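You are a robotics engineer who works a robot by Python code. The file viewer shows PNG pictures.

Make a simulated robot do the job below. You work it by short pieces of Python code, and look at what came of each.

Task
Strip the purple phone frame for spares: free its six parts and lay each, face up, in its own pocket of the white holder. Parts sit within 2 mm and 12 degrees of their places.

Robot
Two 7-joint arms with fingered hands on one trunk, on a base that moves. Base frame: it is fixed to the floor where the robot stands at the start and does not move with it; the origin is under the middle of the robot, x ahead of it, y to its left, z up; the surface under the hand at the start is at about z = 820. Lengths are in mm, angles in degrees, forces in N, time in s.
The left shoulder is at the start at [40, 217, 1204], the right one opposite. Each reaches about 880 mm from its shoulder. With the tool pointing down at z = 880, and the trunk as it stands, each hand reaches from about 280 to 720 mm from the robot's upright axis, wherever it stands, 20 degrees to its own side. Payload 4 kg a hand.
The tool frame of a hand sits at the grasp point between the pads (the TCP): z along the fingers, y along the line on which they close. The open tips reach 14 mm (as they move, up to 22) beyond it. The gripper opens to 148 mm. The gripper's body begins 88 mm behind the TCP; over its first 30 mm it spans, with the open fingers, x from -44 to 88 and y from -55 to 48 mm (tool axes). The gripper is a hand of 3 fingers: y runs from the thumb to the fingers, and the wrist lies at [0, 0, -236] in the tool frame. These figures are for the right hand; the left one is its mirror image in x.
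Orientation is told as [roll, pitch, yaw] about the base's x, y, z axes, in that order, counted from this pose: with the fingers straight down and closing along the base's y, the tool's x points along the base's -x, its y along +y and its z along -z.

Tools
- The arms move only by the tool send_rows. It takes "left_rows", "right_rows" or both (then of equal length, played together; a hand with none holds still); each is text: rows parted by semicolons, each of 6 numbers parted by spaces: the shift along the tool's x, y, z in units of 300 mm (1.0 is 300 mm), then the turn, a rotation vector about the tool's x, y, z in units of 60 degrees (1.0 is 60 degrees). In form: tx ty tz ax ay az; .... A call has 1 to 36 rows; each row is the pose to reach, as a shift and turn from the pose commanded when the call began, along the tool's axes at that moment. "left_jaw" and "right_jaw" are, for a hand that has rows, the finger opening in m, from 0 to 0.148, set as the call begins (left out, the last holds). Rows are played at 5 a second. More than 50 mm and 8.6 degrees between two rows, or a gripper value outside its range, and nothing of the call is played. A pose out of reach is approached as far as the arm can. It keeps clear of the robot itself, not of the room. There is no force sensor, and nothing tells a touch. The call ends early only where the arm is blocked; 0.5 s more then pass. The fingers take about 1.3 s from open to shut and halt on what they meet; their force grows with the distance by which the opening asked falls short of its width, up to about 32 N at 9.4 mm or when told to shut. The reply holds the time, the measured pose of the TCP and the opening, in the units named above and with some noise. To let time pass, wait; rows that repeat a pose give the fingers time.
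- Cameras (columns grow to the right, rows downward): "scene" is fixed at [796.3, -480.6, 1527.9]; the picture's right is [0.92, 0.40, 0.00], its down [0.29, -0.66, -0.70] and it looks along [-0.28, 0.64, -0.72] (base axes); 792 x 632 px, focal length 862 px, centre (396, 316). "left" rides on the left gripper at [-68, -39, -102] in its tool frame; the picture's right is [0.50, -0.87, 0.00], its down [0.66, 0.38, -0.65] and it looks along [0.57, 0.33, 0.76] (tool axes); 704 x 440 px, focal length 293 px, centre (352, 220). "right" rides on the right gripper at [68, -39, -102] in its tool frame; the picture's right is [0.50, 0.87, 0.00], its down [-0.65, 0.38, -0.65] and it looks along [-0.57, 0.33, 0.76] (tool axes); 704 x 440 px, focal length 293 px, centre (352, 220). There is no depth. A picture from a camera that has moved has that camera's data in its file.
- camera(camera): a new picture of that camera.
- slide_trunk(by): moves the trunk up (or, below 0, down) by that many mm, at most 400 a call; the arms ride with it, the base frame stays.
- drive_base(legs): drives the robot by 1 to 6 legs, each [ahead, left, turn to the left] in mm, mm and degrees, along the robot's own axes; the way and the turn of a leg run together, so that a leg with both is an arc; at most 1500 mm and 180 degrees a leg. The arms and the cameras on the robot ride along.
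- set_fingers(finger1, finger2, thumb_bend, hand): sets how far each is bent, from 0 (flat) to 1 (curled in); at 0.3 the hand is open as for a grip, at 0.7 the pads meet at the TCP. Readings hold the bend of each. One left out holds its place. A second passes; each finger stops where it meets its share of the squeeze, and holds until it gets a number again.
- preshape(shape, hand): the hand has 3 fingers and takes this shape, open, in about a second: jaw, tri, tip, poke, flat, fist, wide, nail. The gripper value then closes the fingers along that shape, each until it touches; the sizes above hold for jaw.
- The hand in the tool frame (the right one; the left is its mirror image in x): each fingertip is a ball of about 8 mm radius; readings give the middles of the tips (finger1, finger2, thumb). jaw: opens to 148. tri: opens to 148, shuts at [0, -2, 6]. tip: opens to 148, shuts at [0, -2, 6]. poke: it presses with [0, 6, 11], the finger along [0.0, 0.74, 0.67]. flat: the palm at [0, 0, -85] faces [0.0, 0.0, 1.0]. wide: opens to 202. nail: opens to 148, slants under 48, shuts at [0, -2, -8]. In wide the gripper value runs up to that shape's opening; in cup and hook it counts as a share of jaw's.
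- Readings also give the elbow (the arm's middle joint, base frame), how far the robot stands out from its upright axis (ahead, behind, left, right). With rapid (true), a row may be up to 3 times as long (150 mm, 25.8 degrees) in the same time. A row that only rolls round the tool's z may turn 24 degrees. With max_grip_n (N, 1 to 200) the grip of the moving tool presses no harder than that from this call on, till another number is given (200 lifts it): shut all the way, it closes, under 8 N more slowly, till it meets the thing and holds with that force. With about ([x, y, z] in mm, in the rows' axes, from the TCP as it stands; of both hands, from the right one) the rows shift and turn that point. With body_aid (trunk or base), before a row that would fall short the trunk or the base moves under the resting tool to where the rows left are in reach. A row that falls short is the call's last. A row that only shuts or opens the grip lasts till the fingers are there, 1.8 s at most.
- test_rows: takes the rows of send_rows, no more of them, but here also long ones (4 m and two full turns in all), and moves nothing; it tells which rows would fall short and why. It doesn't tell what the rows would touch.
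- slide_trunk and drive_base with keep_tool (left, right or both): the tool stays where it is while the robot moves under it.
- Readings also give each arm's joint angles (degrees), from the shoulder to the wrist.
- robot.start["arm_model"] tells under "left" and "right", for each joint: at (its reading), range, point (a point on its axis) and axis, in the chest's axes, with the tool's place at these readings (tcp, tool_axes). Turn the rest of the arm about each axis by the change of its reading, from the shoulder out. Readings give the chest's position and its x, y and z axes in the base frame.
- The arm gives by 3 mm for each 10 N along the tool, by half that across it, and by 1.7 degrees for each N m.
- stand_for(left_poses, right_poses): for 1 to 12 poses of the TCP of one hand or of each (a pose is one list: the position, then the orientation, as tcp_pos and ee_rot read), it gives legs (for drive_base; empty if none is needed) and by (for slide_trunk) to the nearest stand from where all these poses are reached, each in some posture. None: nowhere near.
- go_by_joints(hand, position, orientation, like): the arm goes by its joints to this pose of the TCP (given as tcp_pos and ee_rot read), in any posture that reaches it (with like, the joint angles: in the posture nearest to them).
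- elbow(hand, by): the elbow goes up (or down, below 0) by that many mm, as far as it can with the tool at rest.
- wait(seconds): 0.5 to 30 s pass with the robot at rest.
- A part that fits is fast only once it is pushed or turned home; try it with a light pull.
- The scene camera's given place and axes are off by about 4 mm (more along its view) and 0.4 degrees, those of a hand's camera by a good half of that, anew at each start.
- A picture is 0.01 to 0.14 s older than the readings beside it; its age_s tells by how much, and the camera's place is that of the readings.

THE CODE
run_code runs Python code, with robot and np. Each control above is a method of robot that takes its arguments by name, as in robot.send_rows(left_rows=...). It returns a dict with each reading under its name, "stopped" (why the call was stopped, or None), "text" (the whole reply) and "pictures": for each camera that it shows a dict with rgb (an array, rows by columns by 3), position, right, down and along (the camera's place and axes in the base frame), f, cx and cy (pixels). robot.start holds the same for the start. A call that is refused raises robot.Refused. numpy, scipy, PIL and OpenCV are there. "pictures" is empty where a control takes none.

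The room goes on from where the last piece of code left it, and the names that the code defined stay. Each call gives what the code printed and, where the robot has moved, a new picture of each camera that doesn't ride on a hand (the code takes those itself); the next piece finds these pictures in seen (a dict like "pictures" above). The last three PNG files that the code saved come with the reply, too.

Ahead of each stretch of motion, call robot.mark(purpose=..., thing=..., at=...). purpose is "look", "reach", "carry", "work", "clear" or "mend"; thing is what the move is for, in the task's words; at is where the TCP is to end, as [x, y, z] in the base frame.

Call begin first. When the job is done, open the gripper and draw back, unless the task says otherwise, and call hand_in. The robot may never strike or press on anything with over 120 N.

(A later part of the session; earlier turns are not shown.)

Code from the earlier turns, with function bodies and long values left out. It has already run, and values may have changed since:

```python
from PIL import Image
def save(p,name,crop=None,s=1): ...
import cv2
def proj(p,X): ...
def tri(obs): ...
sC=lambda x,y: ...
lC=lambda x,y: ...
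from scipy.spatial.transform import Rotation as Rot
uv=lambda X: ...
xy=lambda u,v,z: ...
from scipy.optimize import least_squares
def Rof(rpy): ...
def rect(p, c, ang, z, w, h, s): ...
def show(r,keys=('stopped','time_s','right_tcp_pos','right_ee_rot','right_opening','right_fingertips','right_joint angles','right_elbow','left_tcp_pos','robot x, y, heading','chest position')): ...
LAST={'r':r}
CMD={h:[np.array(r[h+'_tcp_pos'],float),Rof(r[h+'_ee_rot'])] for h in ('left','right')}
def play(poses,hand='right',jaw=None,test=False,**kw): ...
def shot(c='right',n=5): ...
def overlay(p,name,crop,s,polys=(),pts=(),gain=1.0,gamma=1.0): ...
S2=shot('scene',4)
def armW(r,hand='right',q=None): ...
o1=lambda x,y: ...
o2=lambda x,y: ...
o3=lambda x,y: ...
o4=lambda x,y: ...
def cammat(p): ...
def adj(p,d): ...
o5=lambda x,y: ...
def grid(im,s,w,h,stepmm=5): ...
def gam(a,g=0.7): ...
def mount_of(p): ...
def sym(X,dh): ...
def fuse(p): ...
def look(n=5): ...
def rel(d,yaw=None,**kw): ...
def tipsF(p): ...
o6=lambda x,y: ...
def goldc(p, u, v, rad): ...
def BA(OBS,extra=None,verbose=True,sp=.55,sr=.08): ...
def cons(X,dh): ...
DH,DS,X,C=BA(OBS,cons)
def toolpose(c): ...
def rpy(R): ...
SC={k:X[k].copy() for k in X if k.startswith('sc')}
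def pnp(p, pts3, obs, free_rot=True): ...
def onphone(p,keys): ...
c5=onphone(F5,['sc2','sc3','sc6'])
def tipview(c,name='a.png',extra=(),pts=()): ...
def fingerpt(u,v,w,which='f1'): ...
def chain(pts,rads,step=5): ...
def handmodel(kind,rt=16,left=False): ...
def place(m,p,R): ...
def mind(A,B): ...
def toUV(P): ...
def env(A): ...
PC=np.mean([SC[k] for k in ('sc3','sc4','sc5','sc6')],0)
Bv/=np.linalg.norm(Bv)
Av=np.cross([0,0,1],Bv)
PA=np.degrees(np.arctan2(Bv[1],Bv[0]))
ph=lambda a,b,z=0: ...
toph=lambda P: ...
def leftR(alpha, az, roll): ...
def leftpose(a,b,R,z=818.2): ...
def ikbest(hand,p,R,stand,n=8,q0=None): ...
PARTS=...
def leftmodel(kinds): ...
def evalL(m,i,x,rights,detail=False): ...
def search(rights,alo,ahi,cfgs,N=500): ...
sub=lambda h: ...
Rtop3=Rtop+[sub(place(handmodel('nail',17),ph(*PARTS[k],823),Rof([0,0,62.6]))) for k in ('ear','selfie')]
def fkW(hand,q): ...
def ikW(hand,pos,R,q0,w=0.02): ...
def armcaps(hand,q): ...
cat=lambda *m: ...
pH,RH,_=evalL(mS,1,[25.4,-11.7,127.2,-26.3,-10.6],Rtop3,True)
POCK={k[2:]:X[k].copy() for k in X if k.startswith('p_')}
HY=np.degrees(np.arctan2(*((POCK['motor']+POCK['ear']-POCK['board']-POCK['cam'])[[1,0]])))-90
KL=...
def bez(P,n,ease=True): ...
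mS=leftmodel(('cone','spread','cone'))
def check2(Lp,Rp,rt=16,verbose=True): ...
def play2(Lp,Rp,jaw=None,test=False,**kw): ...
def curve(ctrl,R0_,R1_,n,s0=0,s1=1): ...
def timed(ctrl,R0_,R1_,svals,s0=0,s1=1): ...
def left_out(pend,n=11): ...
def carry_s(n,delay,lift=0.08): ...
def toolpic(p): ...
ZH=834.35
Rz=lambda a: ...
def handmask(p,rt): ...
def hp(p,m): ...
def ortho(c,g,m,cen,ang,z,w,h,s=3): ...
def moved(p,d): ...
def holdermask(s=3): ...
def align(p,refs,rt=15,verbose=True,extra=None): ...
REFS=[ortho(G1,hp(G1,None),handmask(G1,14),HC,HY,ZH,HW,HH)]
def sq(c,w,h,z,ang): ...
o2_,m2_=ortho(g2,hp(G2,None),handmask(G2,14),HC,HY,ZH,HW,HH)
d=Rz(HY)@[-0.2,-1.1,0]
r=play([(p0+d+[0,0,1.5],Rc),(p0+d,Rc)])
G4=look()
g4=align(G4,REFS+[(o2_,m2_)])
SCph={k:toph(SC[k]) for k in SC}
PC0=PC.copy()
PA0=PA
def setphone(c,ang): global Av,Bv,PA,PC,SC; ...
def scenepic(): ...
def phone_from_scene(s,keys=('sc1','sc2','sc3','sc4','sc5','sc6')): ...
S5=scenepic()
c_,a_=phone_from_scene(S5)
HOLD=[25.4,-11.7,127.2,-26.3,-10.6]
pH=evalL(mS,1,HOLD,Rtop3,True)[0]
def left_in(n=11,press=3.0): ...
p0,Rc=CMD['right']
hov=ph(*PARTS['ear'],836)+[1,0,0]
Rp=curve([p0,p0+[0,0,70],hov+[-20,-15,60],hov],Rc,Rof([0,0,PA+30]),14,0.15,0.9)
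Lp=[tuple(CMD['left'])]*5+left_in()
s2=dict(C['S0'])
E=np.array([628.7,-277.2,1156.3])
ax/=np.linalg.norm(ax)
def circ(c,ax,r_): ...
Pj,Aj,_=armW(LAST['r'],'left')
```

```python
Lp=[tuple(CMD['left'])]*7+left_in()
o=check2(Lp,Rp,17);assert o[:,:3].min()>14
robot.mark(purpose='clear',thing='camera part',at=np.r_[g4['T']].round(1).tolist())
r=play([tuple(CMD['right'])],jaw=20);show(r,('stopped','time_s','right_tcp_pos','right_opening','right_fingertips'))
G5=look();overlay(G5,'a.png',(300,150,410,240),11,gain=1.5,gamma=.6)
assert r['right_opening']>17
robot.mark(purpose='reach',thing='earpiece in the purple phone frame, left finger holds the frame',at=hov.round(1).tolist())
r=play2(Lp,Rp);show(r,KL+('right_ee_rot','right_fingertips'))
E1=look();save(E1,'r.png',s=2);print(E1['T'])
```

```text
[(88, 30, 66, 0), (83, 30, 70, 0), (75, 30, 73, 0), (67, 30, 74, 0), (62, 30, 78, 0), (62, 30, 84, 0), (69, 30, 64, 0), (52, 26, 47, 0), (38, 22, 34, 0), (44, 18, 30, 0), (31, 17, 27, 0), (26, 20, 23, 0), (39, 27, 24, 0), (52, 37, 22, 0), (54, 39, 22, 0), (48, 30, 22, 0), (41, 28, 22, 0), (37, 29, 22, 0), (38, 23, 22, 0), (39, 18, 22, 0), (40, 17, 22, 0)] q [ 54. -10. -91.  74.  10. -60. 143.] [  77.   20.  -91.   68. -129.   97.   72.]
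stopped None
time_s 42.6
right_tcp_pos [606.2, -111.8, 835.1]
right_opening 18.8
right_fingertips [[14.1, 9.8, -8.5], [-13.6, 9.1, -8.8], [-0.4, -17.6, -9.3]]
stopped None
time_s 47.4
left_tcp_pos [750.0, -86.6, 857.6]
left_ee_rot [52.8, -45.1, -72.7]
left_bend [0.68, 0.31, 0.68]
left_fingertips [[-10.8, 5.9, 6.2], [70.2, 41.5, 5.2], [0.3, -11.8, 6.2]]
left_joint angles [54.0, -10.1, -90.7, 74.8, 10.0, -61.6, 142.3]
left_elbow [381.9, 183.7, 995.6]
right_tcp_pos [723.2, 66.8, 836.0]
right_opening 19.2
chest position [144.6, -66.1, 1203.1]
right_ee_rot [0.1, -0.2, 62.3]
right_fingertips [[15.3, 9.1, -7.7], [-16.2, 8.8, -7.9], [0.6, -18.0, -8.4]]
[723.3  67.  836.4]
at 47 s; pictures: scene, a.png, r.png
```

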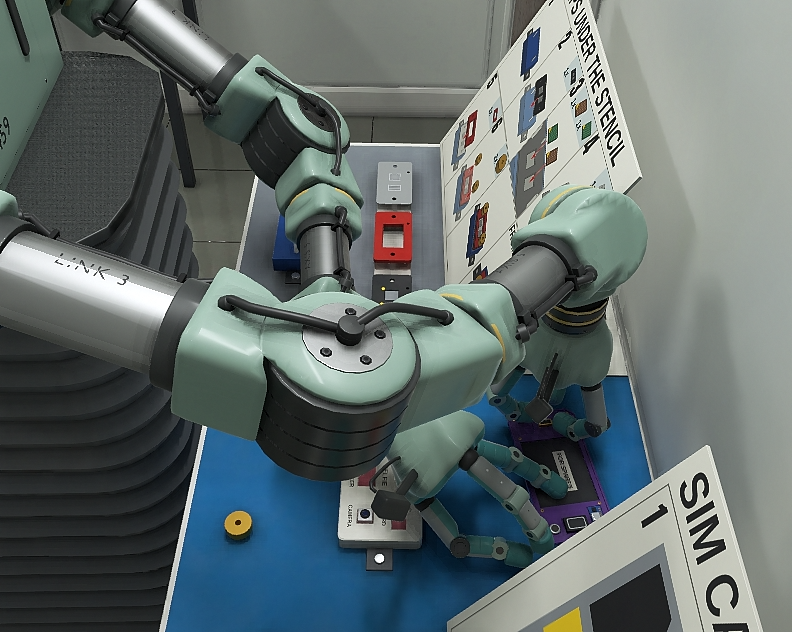

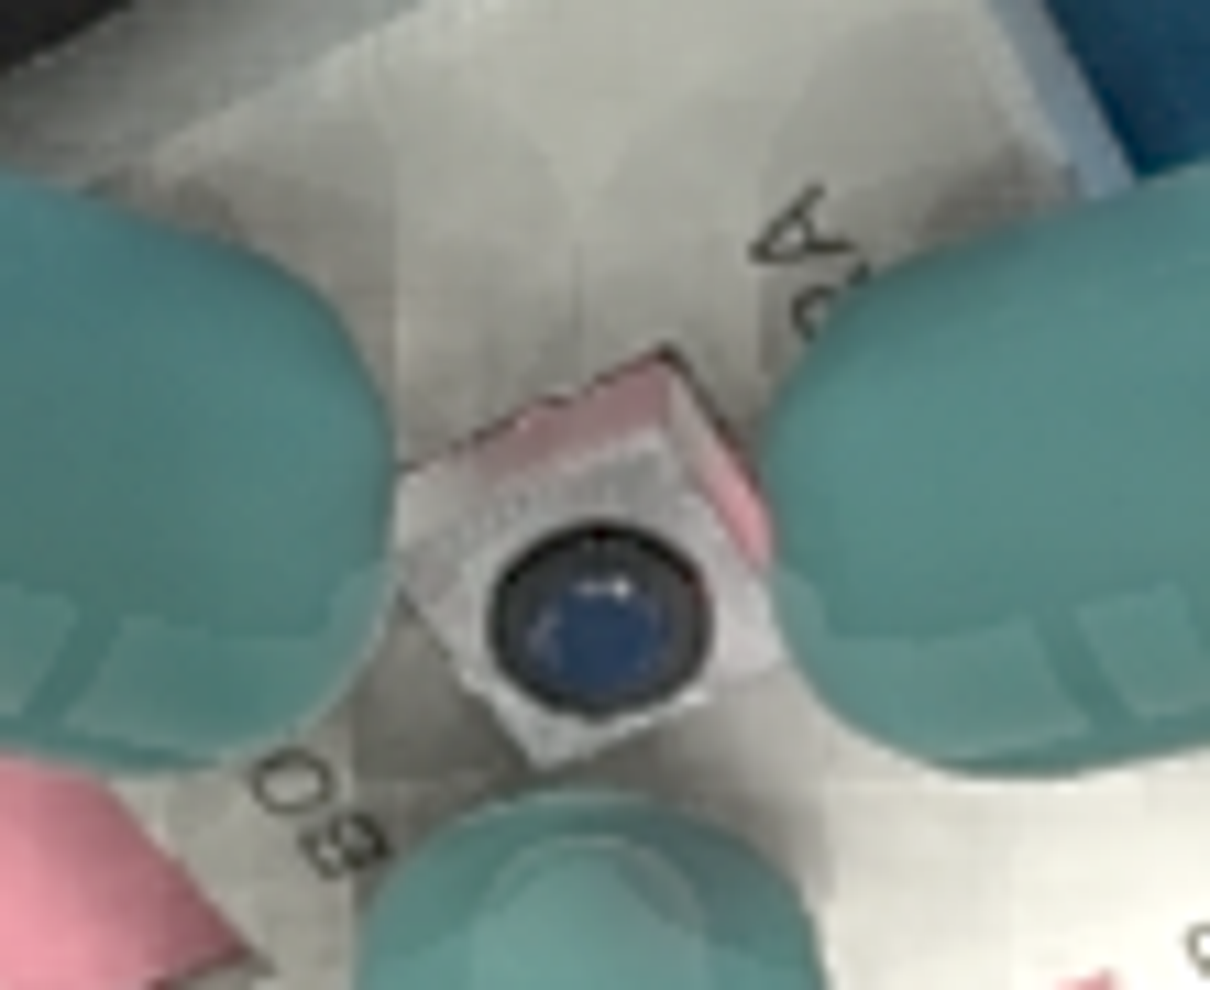

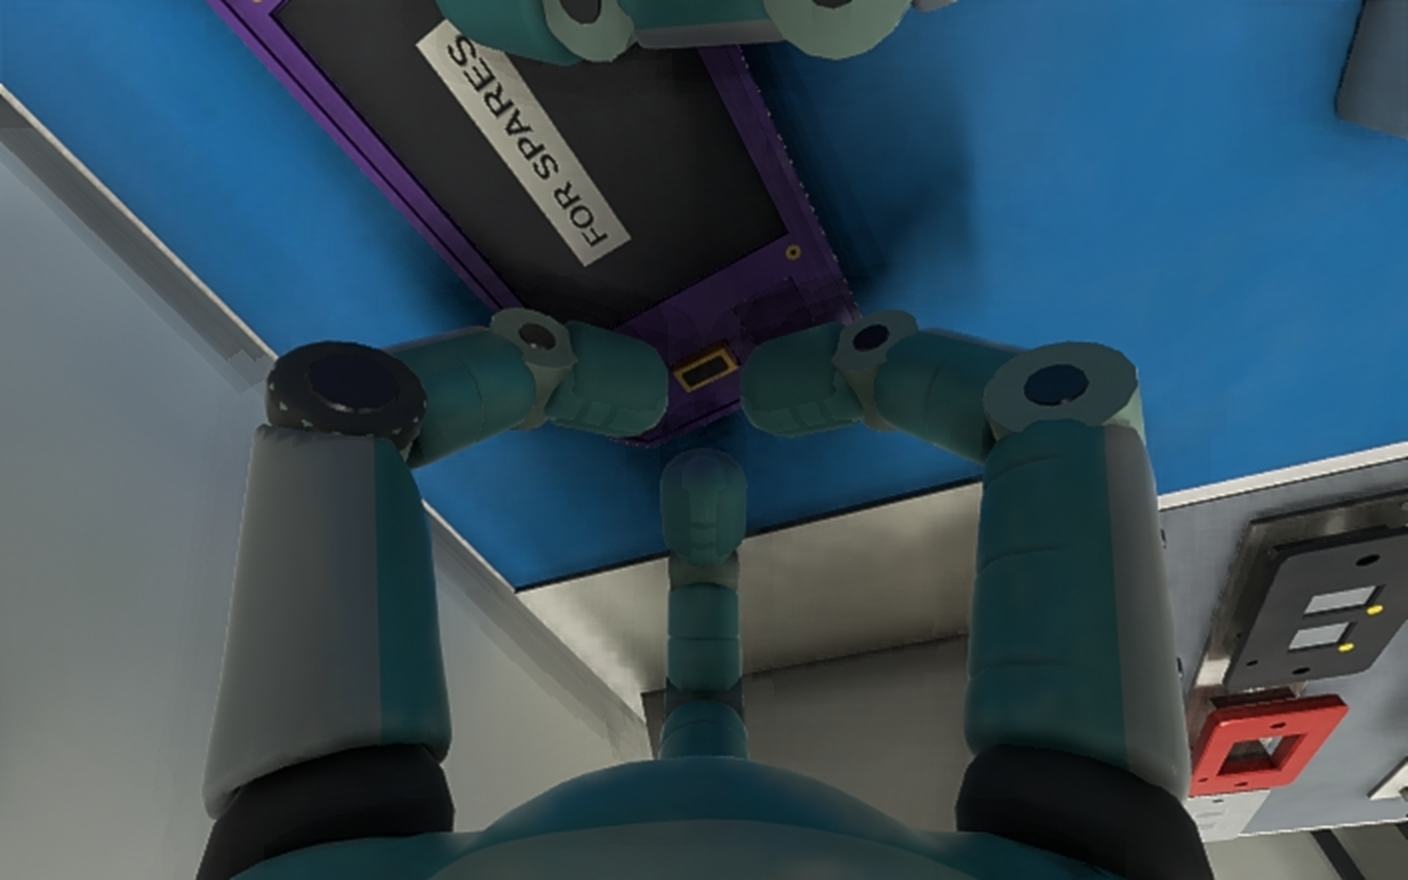

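```python
def toph0(P): 
    d=Rz(-PA0)@(P-PC0);return np.array([d[1],d[0],P[2]])
def ph0(a,b,z): return np.r_[(PC0+Rz(PA0)@[b,a,0])[:2],z]
LAB={k:toph0(X[k]) for k in ('l1','l2','l3')};LAB['l4']=LAB['l2']+LAB['l3']-LAB['l1']
lg=lambda p:{**p,'rgb':np.log(p['rgb'].astype(np.float32).mean(-1)+15)}
LABREF={k:rect(lg(C['R3']),ph0(*v),PA0,v[2],7,7,6) for k,v in LAB.items()}
def onphone2(p,verbose=True):
    P3=[];ob=[];used=[];m=handmask(p,17)
    for k,v in LAB.items():
        W=ph(*v);u,w=proj(p,W)
        if not(12<u<692 and 12<w<400): continue
        o=rect(lg(p),W,PA,v[2],13,13,6);s=cv2.matchTemplate(o,LABREF[k],cv2.TM_CCOEFF_NORMED);_,mx,_,(x,y)=cv2.minMaxLoc(s)
        if mx<.95 or min(x,y)<1 or max(x,y)>35: continue
        fx=x+.5*(s[y,x-1]-s[y,x+1])/(s[y,x-1]-2*s[y,x]+s[y,x+1]);fy=y+.5*(s[y-1,x]-s[y+1,x])/(s[y-1,x]-2*s[y,x]+s[y+1,x])
        P3.append(W);ob.append(proj(p,W+Rz(PA)@[(fx-18)/6,-(fy-18)/6,0]));used.append(k)
    for k in SC:
        u,v=proj(p,SC[k]);dist=(SC[k]-p['position'])@p['along']
        if not(8<u<696 and 8<v<380): continue
        g=goldc(p,u,v,2.4*293/dist+1.5)
        if g is None: continue
        a=p['rgb'][int(g[1])-6:int(g[1])+7,int(g[0])-6:int(g[0])+7].astype(float)
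        if a.size==0 or ((a[...,1]-a[...,0])/(a.sum(-1)+10)>.06).any() or ((a[...,0]-a[...,2])/(a.sum(-1)+10)>.1).sum()<5: continue
        P3.append(SC[k]);ob.append(g);used.append(k)
    def f(d):
        c=moved(p,d);return np.r_[((proj(c,np.array(P3))-np.array(ob))/.25).ravel(),d[:2]/3.,d[2]/.7,d[3]/2]
    s=least_squares(f,np.zeros(4),loss='soft_l1');c=moved(p,s.x)
    if verbose:
        with np.printoptions(precision=2): print(used,'d',s.x,'T',c['T'],'ph',toph(c['T']),'res',np.abs(s.fun[:-4]*.25).max().round(2))
    return c
e1=onphone2(E1)
def partview(c,k,z,name='a.png',sz=36,g=.55):
    ims=[grid(gam(rect(c,ph(*PARTS[k]),PA,zz,sz,sz,20),g),20,sz,sz) for zz in z]
    Image.fromarray(np.hstack(ims)).save(name)
partview(e1,'ear',(821.3,823.6));partview(c5,'ear',(821.3,823.6),'b.png')
```

```text
['l2', 'l3', 'l4', 'sc3'] d [-1.19 -0.03 -0.03  0.09] T [722.1   66.92 836.32] ph [ 56.73   2.52 836.32] res 0.14
at 47 s; pictures: a.png, b.png
```

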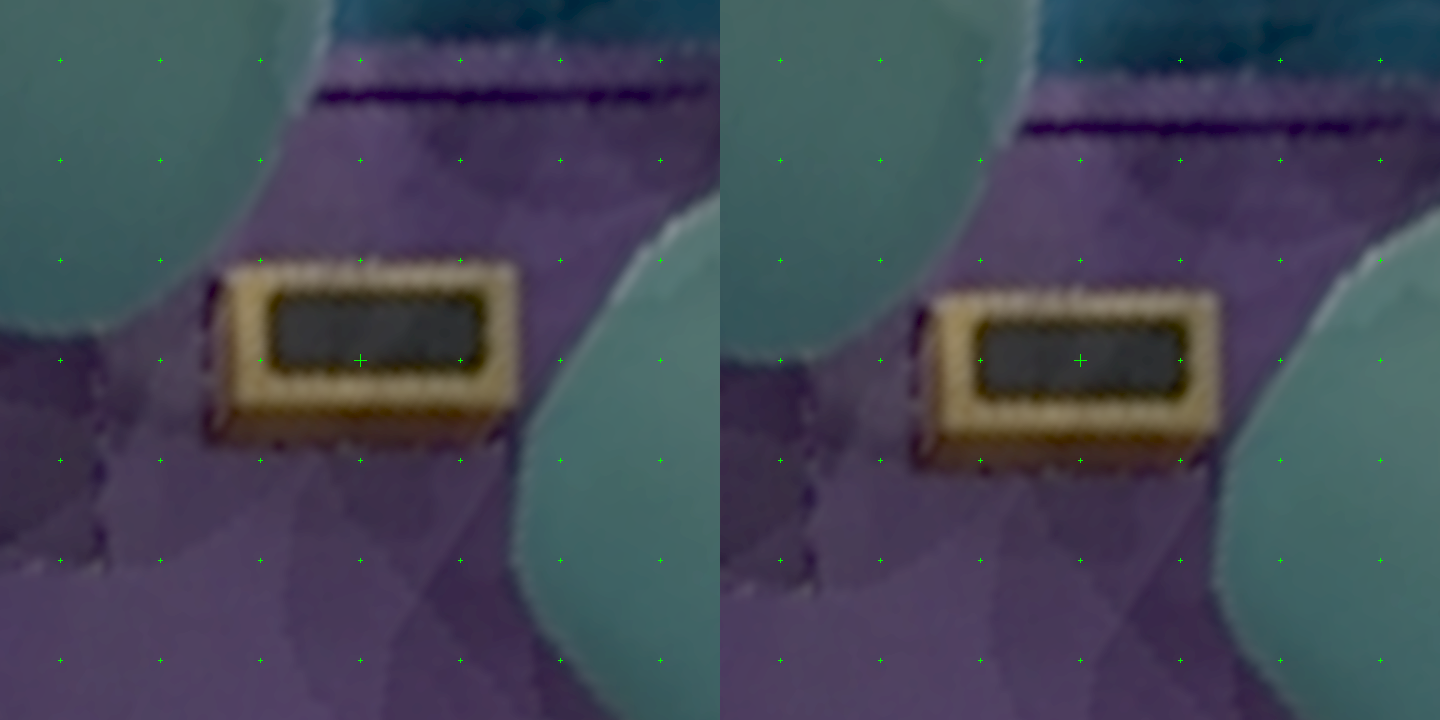

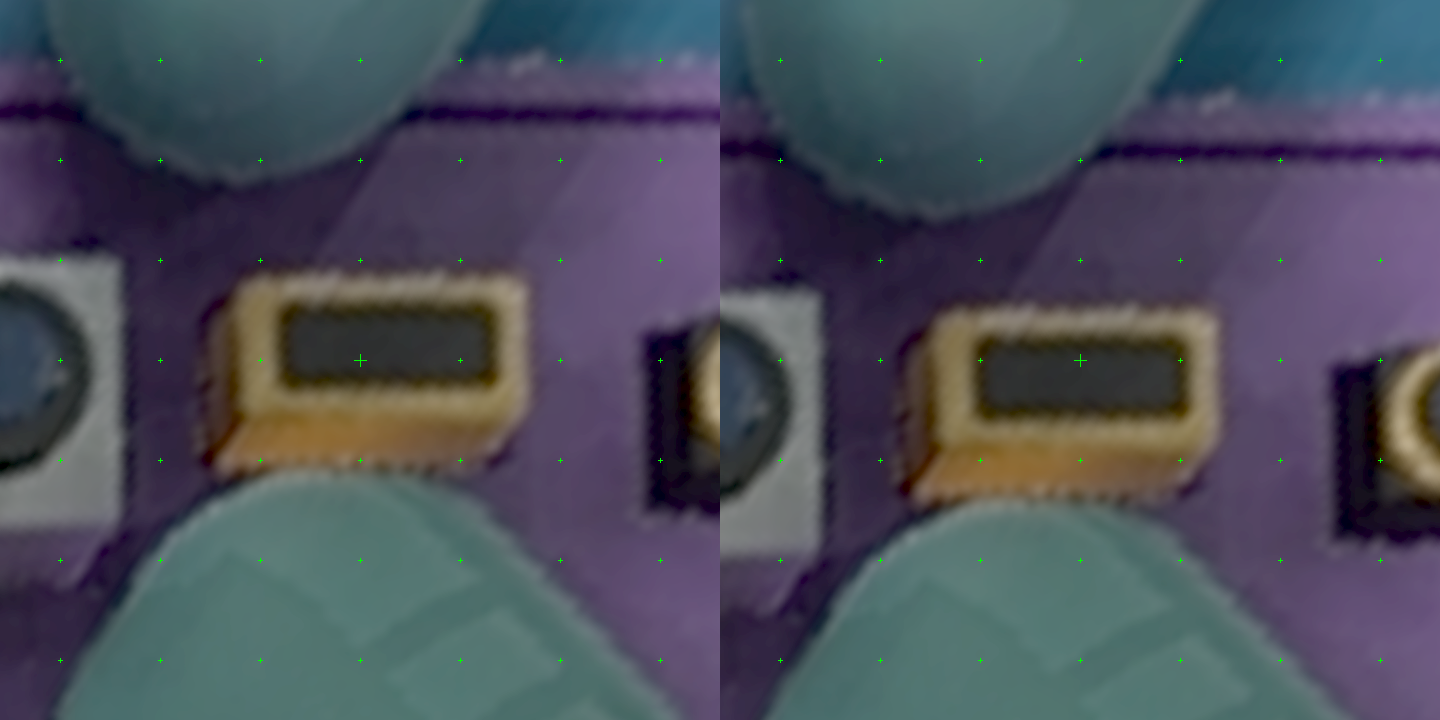

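```python
PARTS['ear']=(55.95,1.8)
def descend(c,tgt,n=4):
    p0,Rc=CMD['right'];d=tgt-c['T'];rows=[]
    for i,s in enumerate({3:(.5,.85,1),4:(.35,.68,.9,1),5:(.25,.55,.78,.93,1)}[n]):
        rows.append((p0+np.r_[d[:2]*min(1,s*1.6),d[2]*s],Rc))
    return play(rows)
tgt=ph(55.95,0.6,821.5)
robot.mark(purpose='reach',thing='earpiece',at=tgt.round(1).tolist())
r=descend(e1,tgt);show(r,('stopped','time_s','right_tcp_pos','right_ee_rot','right_opening'))
E2=look();e2=onphone2(E2)
def tipv(c,name='a.png',polys=(),pts=(),gain=1.6): return overlay(c,name,(297,155,407,245),11,list(polys),list(pts),gain=gain,gamma=.6)
tipv(e2,pts=[(np.r_[e2['T'][:2],824.2],'yellow')])
```

```text
stopped None
time_s 48.9
right_tcp_pos [720.6, 65.5, 822.8]
right_ee_rot [0.1, -0.4, 62.3]
right_opening 19.5
['l2', 'l3', 'sc2', 'sc3'] d [-0.88 -0.65 -0.37  0.06] T [720.26  65.22 822.96] ph [ 56.3    0.06 822.96] res 0.23
at 49 s; pictures: scene, a.png
```

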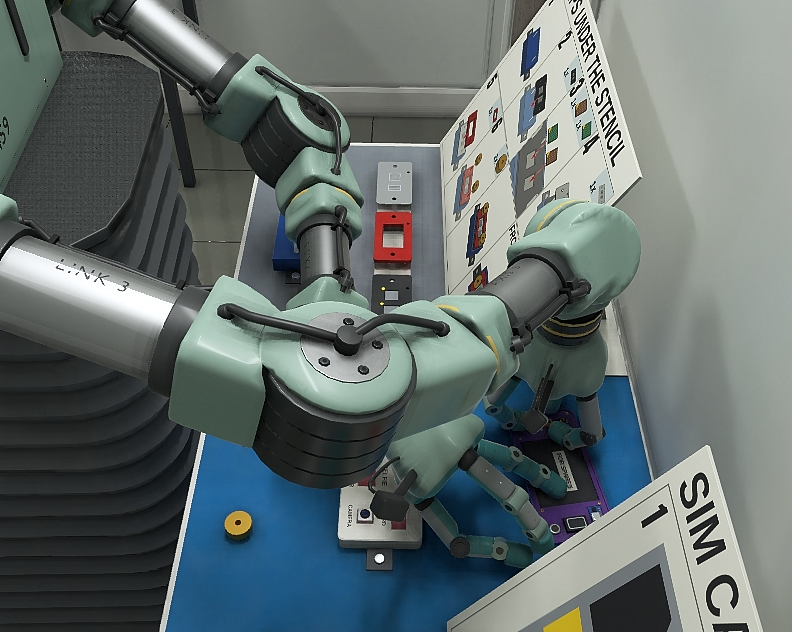

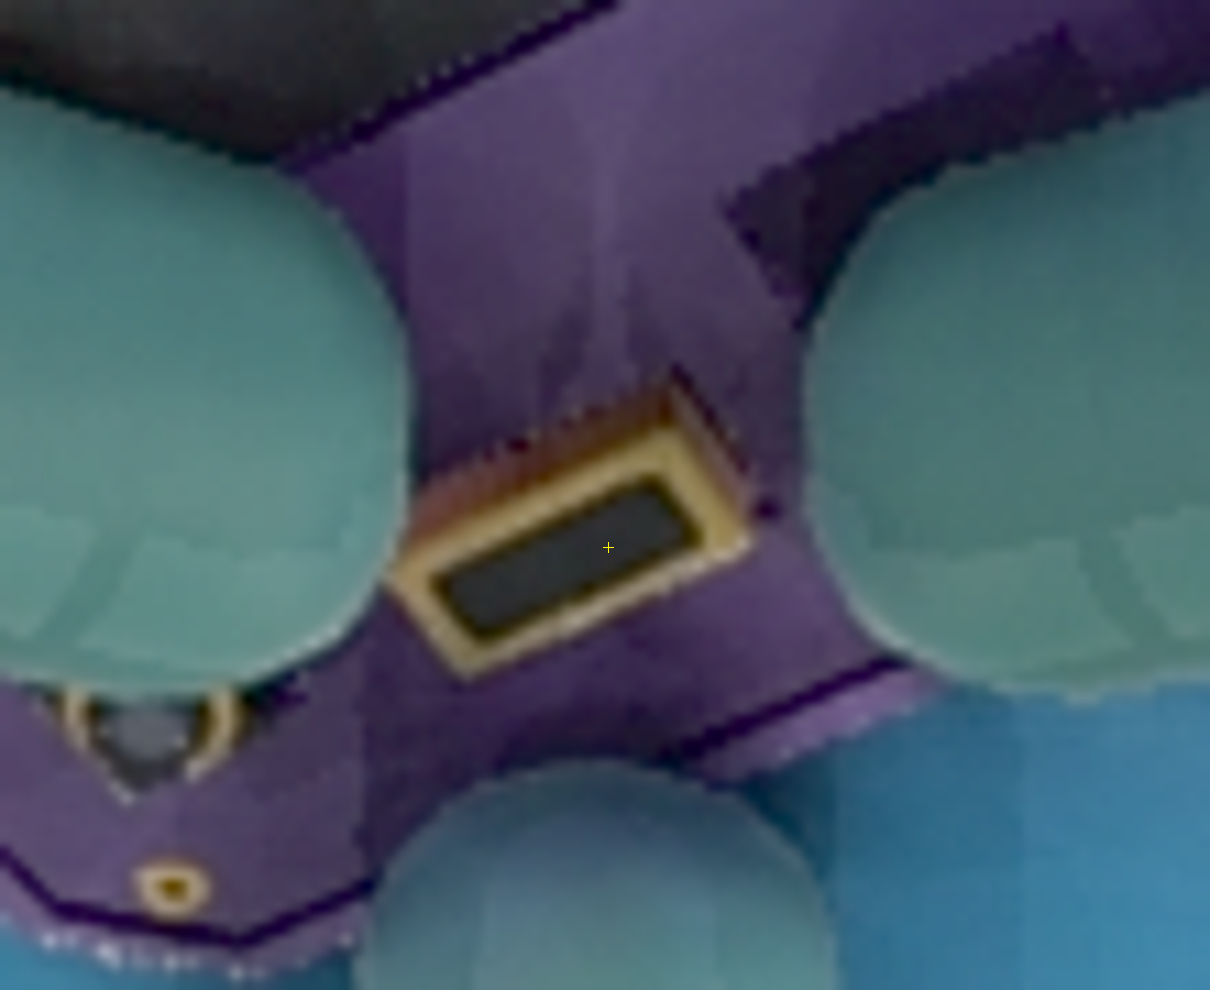

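```python
robot.mark(purpose='work',thing='earpiece: pinch and pull it free',at=(e2['T']+[0,0,7]).round(1).tolist())
r=play([tuple(CMD['right'])],jaw=0,max_grip_n=6);show(r,('stopped','time_s','right_tcp_pos','right_ee_rot','right_opening','right_fingertips','right_bend'))
E3=look();e3=onphone2(E3);tipv(e3,gain=2.2)
```

```text
stopped None
time_s 50.1
right_tcp_pos [722.3, 66.1, 822.9]
right_ee_rot [0.1, -0.4, 62.5]
right_opening 9.3
right_fingertips [[11.7, 7.0, -9.3], [-9.1, 6.0, -8.8], [0.1, -12.0, -9.0]]
right_bend [0.73, 0.73, 0.61]
['l2', 'l3', 'sc2', 'sc3'] d [-0.51 -1.16 -0.23 -0.03] T [721.46  65.43 822.9 ] ph [ 55.83   1.17 822.9 ] res 0.21
at 50 s; pictures: scene, a.png
```

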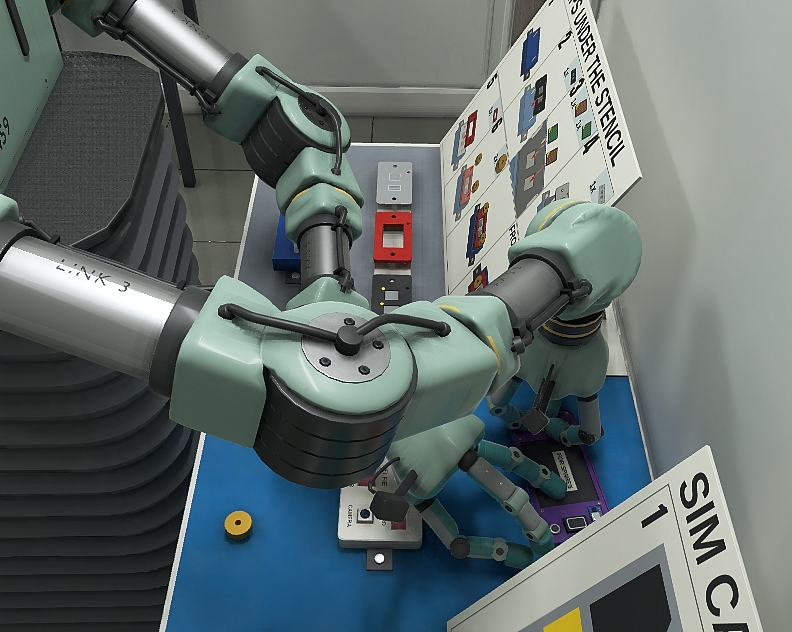

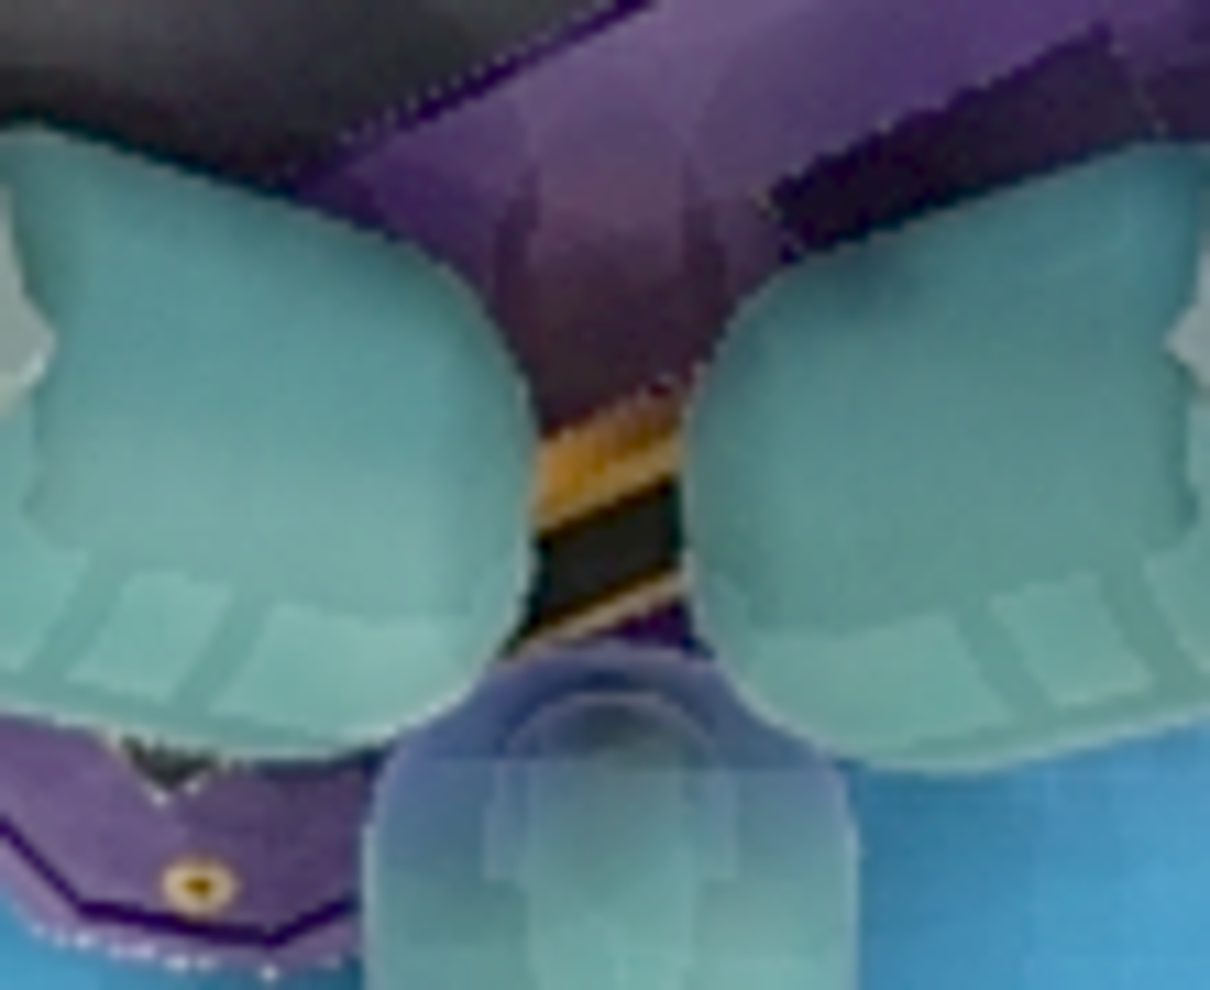

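```python
r=rel([0,0,9],n=4);show(r,('stopped','time_s','right_tcp_pos','right_ee_rot','right_opening','right_fingertips','left_tcp_pos','left_ee_rot'))
E4=look();e4=onphone2(E4);print(E4['T']);tipv(e4,gain=2.0)
```

```text
stopped None
time_s 52.5
right_tcp_pos [721.8, 63.5, 832.5]
right_ee_rot [0.1, -0.3, 62.2]
right_opening 8.3
right_fingertips [[9.7, 7.1, -8.6], [-9.5, 6.9, -7.5], [0.9, -11.9, -8.2]]
left_tcp_pos [749.6, -87.9, 859.2]
left_ee_rot [53.2, -44.9, -73.5]
['l2', 'l3', 'l4', 'sc3', 'sc6'] d [-0.69  0.69 -0.17 -0.19] T [721.23  64.14 831.96] ph [ 54.86   0.28 831.96] res 0.22
[721.9  63.4 832.1]
at 52 s; pictures: scene, a.png
```

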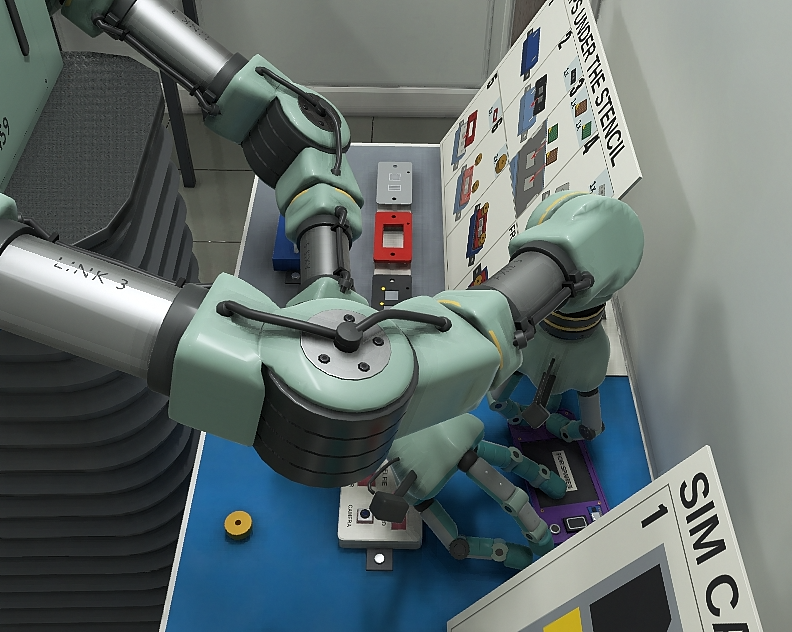

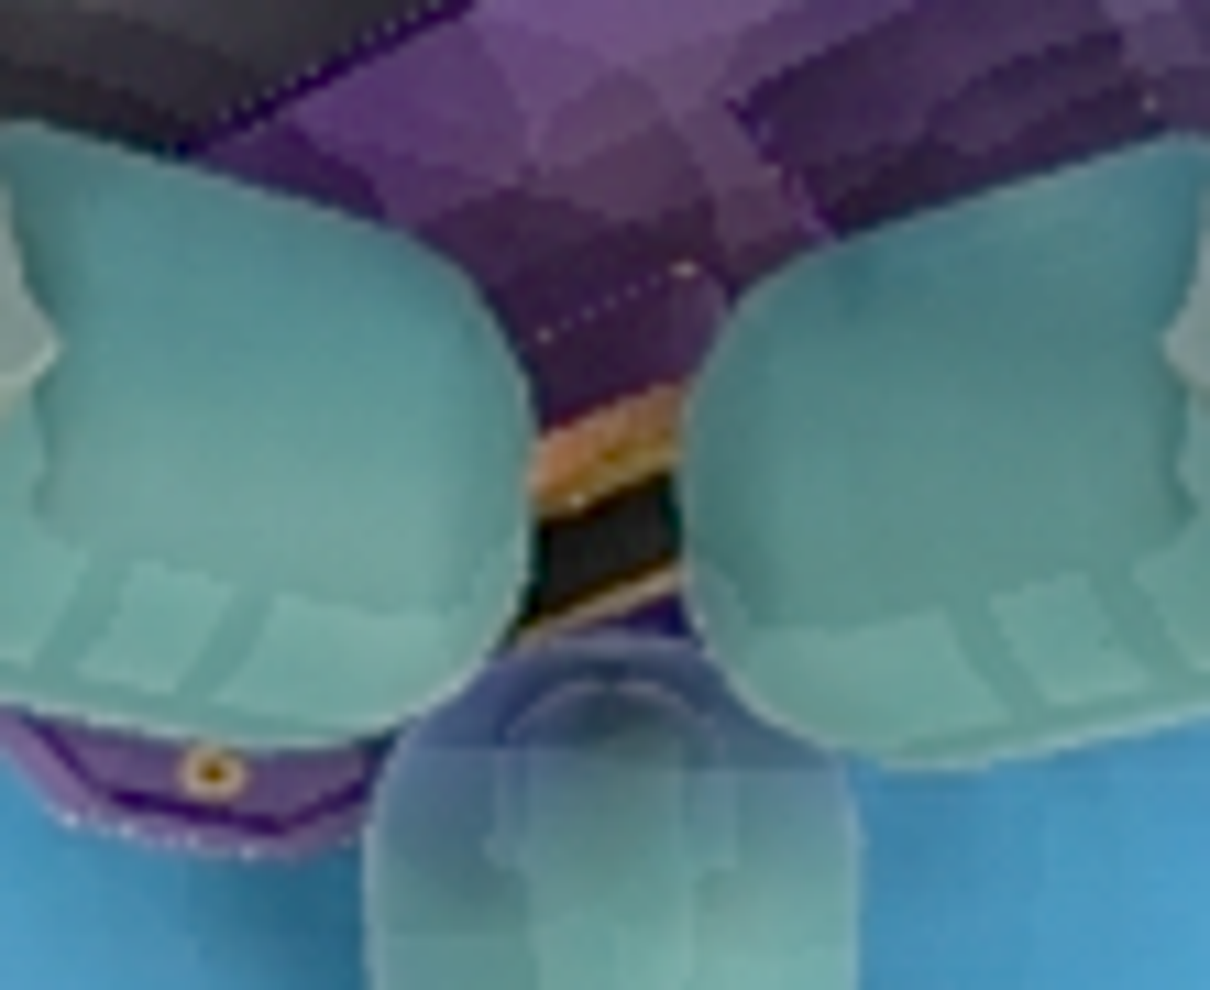

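```python
pW=pH+xy(-112,215,115)
Lp=left_out(pW,12)
p0,Rc=CMD['right'];hov=POCK['ear']+[0,0,28]
Rp=timed([p0,p0+[0,0,55],hov+xy(40,-25,22),hov],Rc,Rof([0,0,HY+120]),carry_s(24,0.3),0.1,1)
def steps(P,hand):
    P=[tuple(CMD[hand])]+list(P);return max(np.linalg.norm(a[0]-b[0]) for a,b in zip(P,P[1:])).round(1),max(np.degrees(Rot.from_matrix(a[1].T@b[1]).magnitude()) for a,b in zip(P,P[1:])).round(1)
o=check2(Lp,Rp);print(steps(Lp,'left'),steps(Rp,'right'),play2(Lp,Rp,test=True))
assert o[:,:3].min()>14 and steps(Rp,'right')[1]<8.5
robot.mark(purpose='carry',thing='earpiece to the EARPIECE pocket',at=hov.round(1).tolist())
r=play2(Lp,Rp);show(r,KL+('right_ee_rot','right_elbow'))
H1=look();save(H1,'r.png',s=2);L6=shot('left',3);save(L6,'l.png',s=2);print(H1['T'])
```

```text
[(36, 27, 23, 0), (40, 26, 24, 0), (46, 28, 24, 0), (51, 38, 25, 0), (47, 37, 25, 0), (34, 28, 25, 0), (30, 22, 25, 0), (41, 21, 25, 0), (61, 23, 23, 0), (74, 28, 22, 0), (77, 35, 22, 0), (78, 42, 16, 0), (75, 47, 14, 0), (65, 47, 24, 0), (51, 47, 42, 0), (42, 47, 60, 0), (37, 47, 73, 0), (40, 47, 77, 0), (45, 47, 81, 0), (49, 47, 82, 0), (49, 47, 83, 0), (47, 47, 82, 0), (45, 47, 81, 0), (44, 47, 80, 0)] q [ 49.  23. -78. 137.  31. -97. 142.] [  84.   37. -104.  119. -130.   92.   28.]
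(np.float64(35.4), np.float64(0.0)) (np.float64(16.7), np.float64(7.3)) every row is in reach
left fingertips at the last pose, as now bent (base frame): [[572.0, 65.0, 982.0], [568.0, 145.0, 942.0], [562.0, 59.0, 964.0]]
right fingertips at the last pose, as now bent (base frame): [[573.0, -42.0, 873.0], [558.0, -30.0, 872.0], [576.0, -21.0, 872.0]]
Traceback (most recent call last):
  File "code53", line 9, in <module>
    assert o[:,:3].min()>14 and steps(Rp,'right')[1]<8.5
           ^^^^^^^^^^^^^^^^^^^^^^^^^^^^^^^^^^^^^^^^^^^^^
AssertionError
at 52 s; pictures: scene
```

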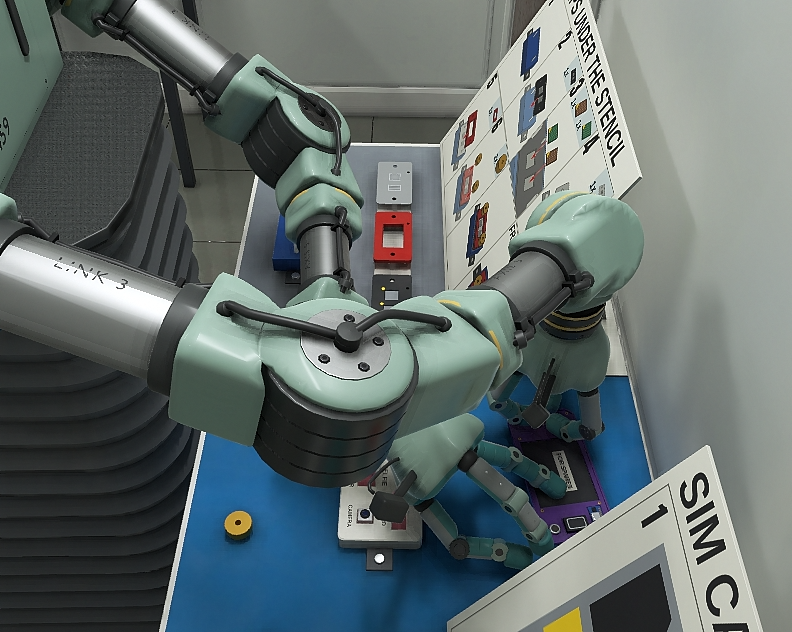

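```python
Rp=timed([p0,p0+xy(-5,-15,55),hov+xy(60,-45,22),hov],Rc,Rof([0,0,HY+120]),carry_s(24,0.32),0.1,1)
o=check2(Lp,Rp);print(steps(Lp,'left'),steps(Rp,'right'))
assert o[:,:3].min()>16 and steps(Rp,'right')[1]<8.5
robot.mark(purpose='carry',thing='earpiece to the EARPIECE pocket',at=hov.round(1).tolist())
r=play2(Lp,Rp);show(r,KL+('right_ee_rot','right_elbow'))
H1=look();save(H1,'r.png',s=2);L6=shot('left',3);save(L6,'l.png',s=2);print(H1['T'])
```

```text
[(36, 27, 24, 0), (39, 26, 25, 0), (44, 28, 25, 0), (49, 38, 26, 0), (45, 37, 27, 0), (32, 28, 28, 0), (30, 22, 28, 0), (43, 21, 28, 0), (65, 23, 28, 0), (77, 28, 28, 0), (83, 35, 30, 0), (87, 42, 28, 0), (87, 47, 25, 0), (78, 47, 32, 0), (65, 47, 47, 0), (56, 47, 66, 0), (50, 47, 83, 0), (50, 47, 86, 0), (53, 47, 87, 0), (55, 47, 87, 0), (52, 47, 85, 0), (48, 47, 83, 0), (45, 47, 81, 0), (44, 47, 80, 0)] q [ 49.  23. -78. 137.  31. -97. 142.] [  84.   37. -104.  119. -130.   92.   28.]
(np.float64(35.4), np.float64(0.0)) (np.float64(17.7), np.float64(7.5))
stopped None
time_s 57.8
left_tcp_pos [562.7, 70.3, 974.9]
left_ee_rot [52.0, -45.9, -72.0]
left_bend [0.68, 0.3, 0.68]
left_fingertips [[-10.8, 5.9, 6.2], [70.8, 40.8, 7.0], [0.3, -11.8, 6.2]]
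left_joint angles [50.0, 22.8, -78.3, 138.0, 31.7, -98.2, 143.0]
left_elbow [278.8, 364.8, 984.5]
right_tcp_pos [569.5, -29.8, 863.8]
right_opening 8.3
chest position [143.6, -65.8, 1203.6]
right_ee_rot [0.2, 0.1, 142.9]
right_elbow [627.1, -294.7, 1165.8]
[569.7 -29.3 863.3]
at 58 s; pictures: scene, r.png, l.png
```

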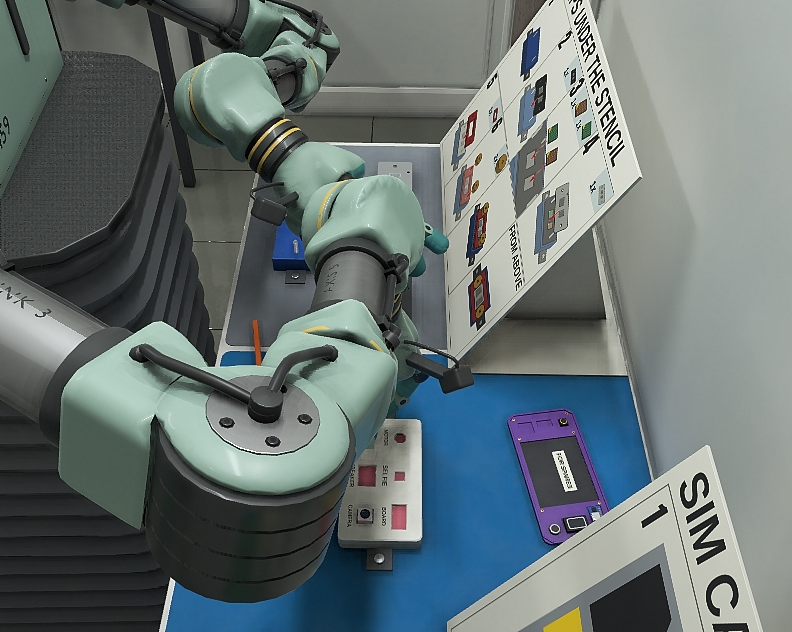

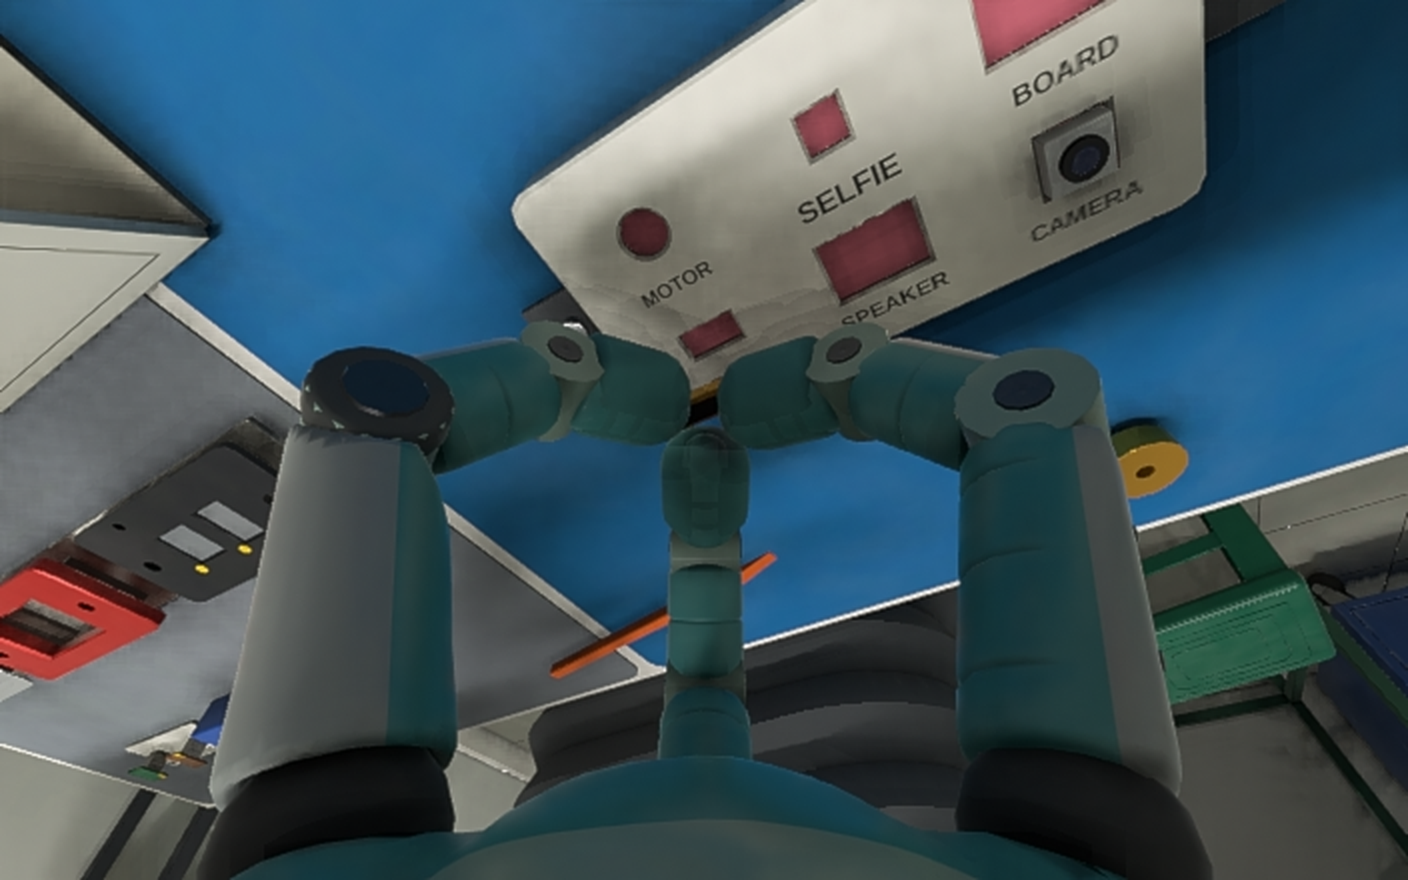

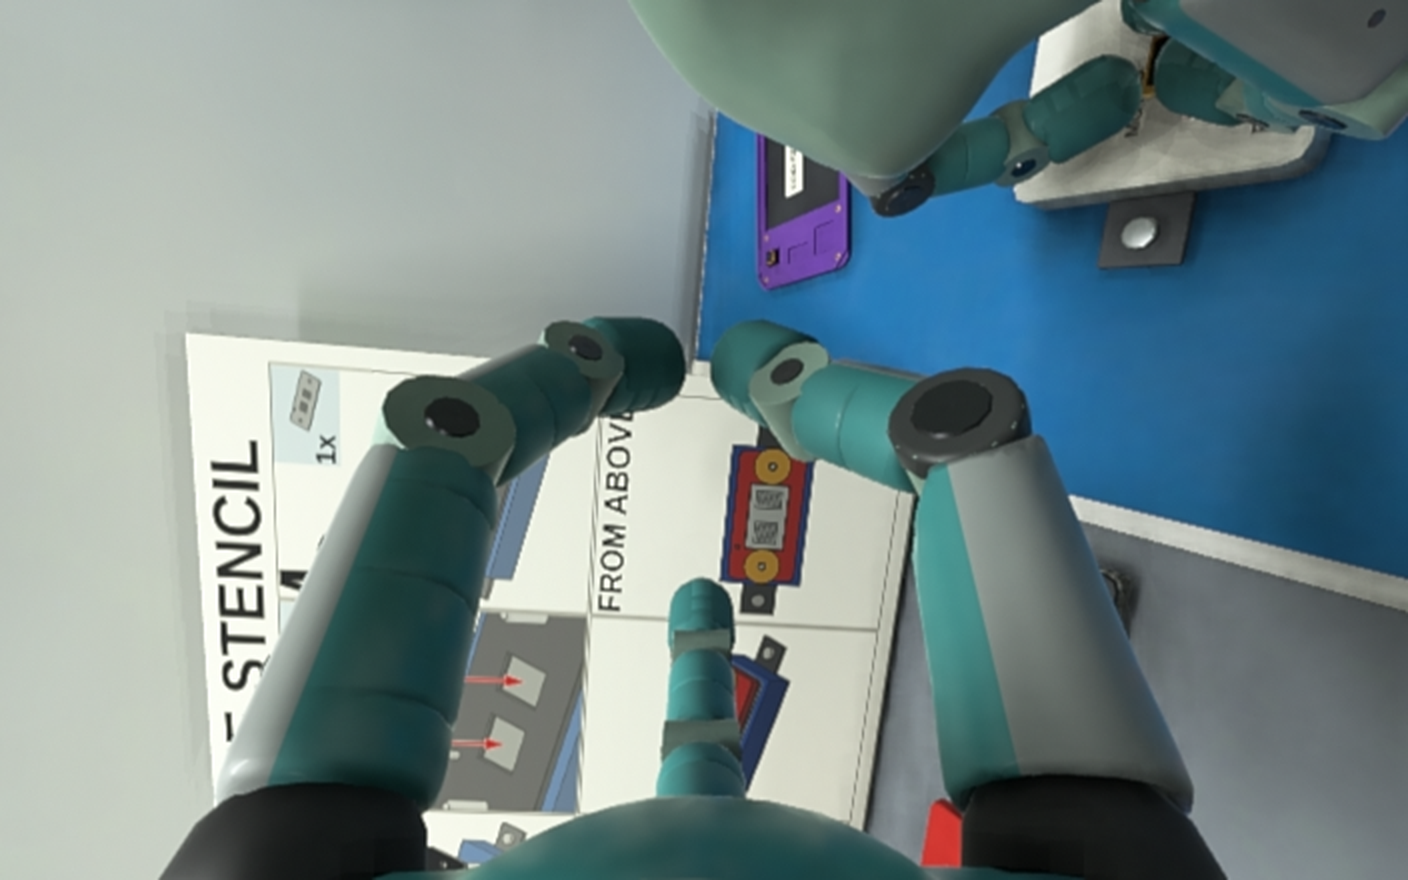

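```python
h1=align(H1,REFS+[(o2_,m2_)],12)
ims=[grid(gam(rect(h1,POCK[k],HY,ZH,30,30,16),.8),16,30,30) for k in ('ear','motor','spk','selfie','cam','board')]
Image.fromarray(np.vstack([np.hstack(ims[0::2]),np.hstack(ims[1::2])])).save('a.png')
def inhand(p,z,ang,sz=24,s=30,g=.5): return grid(gam(rect(toolpic(p),(0,0),ang,z,sz,sz,s),g),s,sz,sz,2)
Image.fromarray(np.hstack([inhand(E3,1.3,-30),inhand(H1,1.3,-30)])).save('b.png')
```

```text
align [ 1.6  -0.2  -0.56 -0.  ] T [571.32 -29.54 862.78] corr [0.88, 0.82] [1289, 1271]
at 58 s; pictures: a.png, b.png
```

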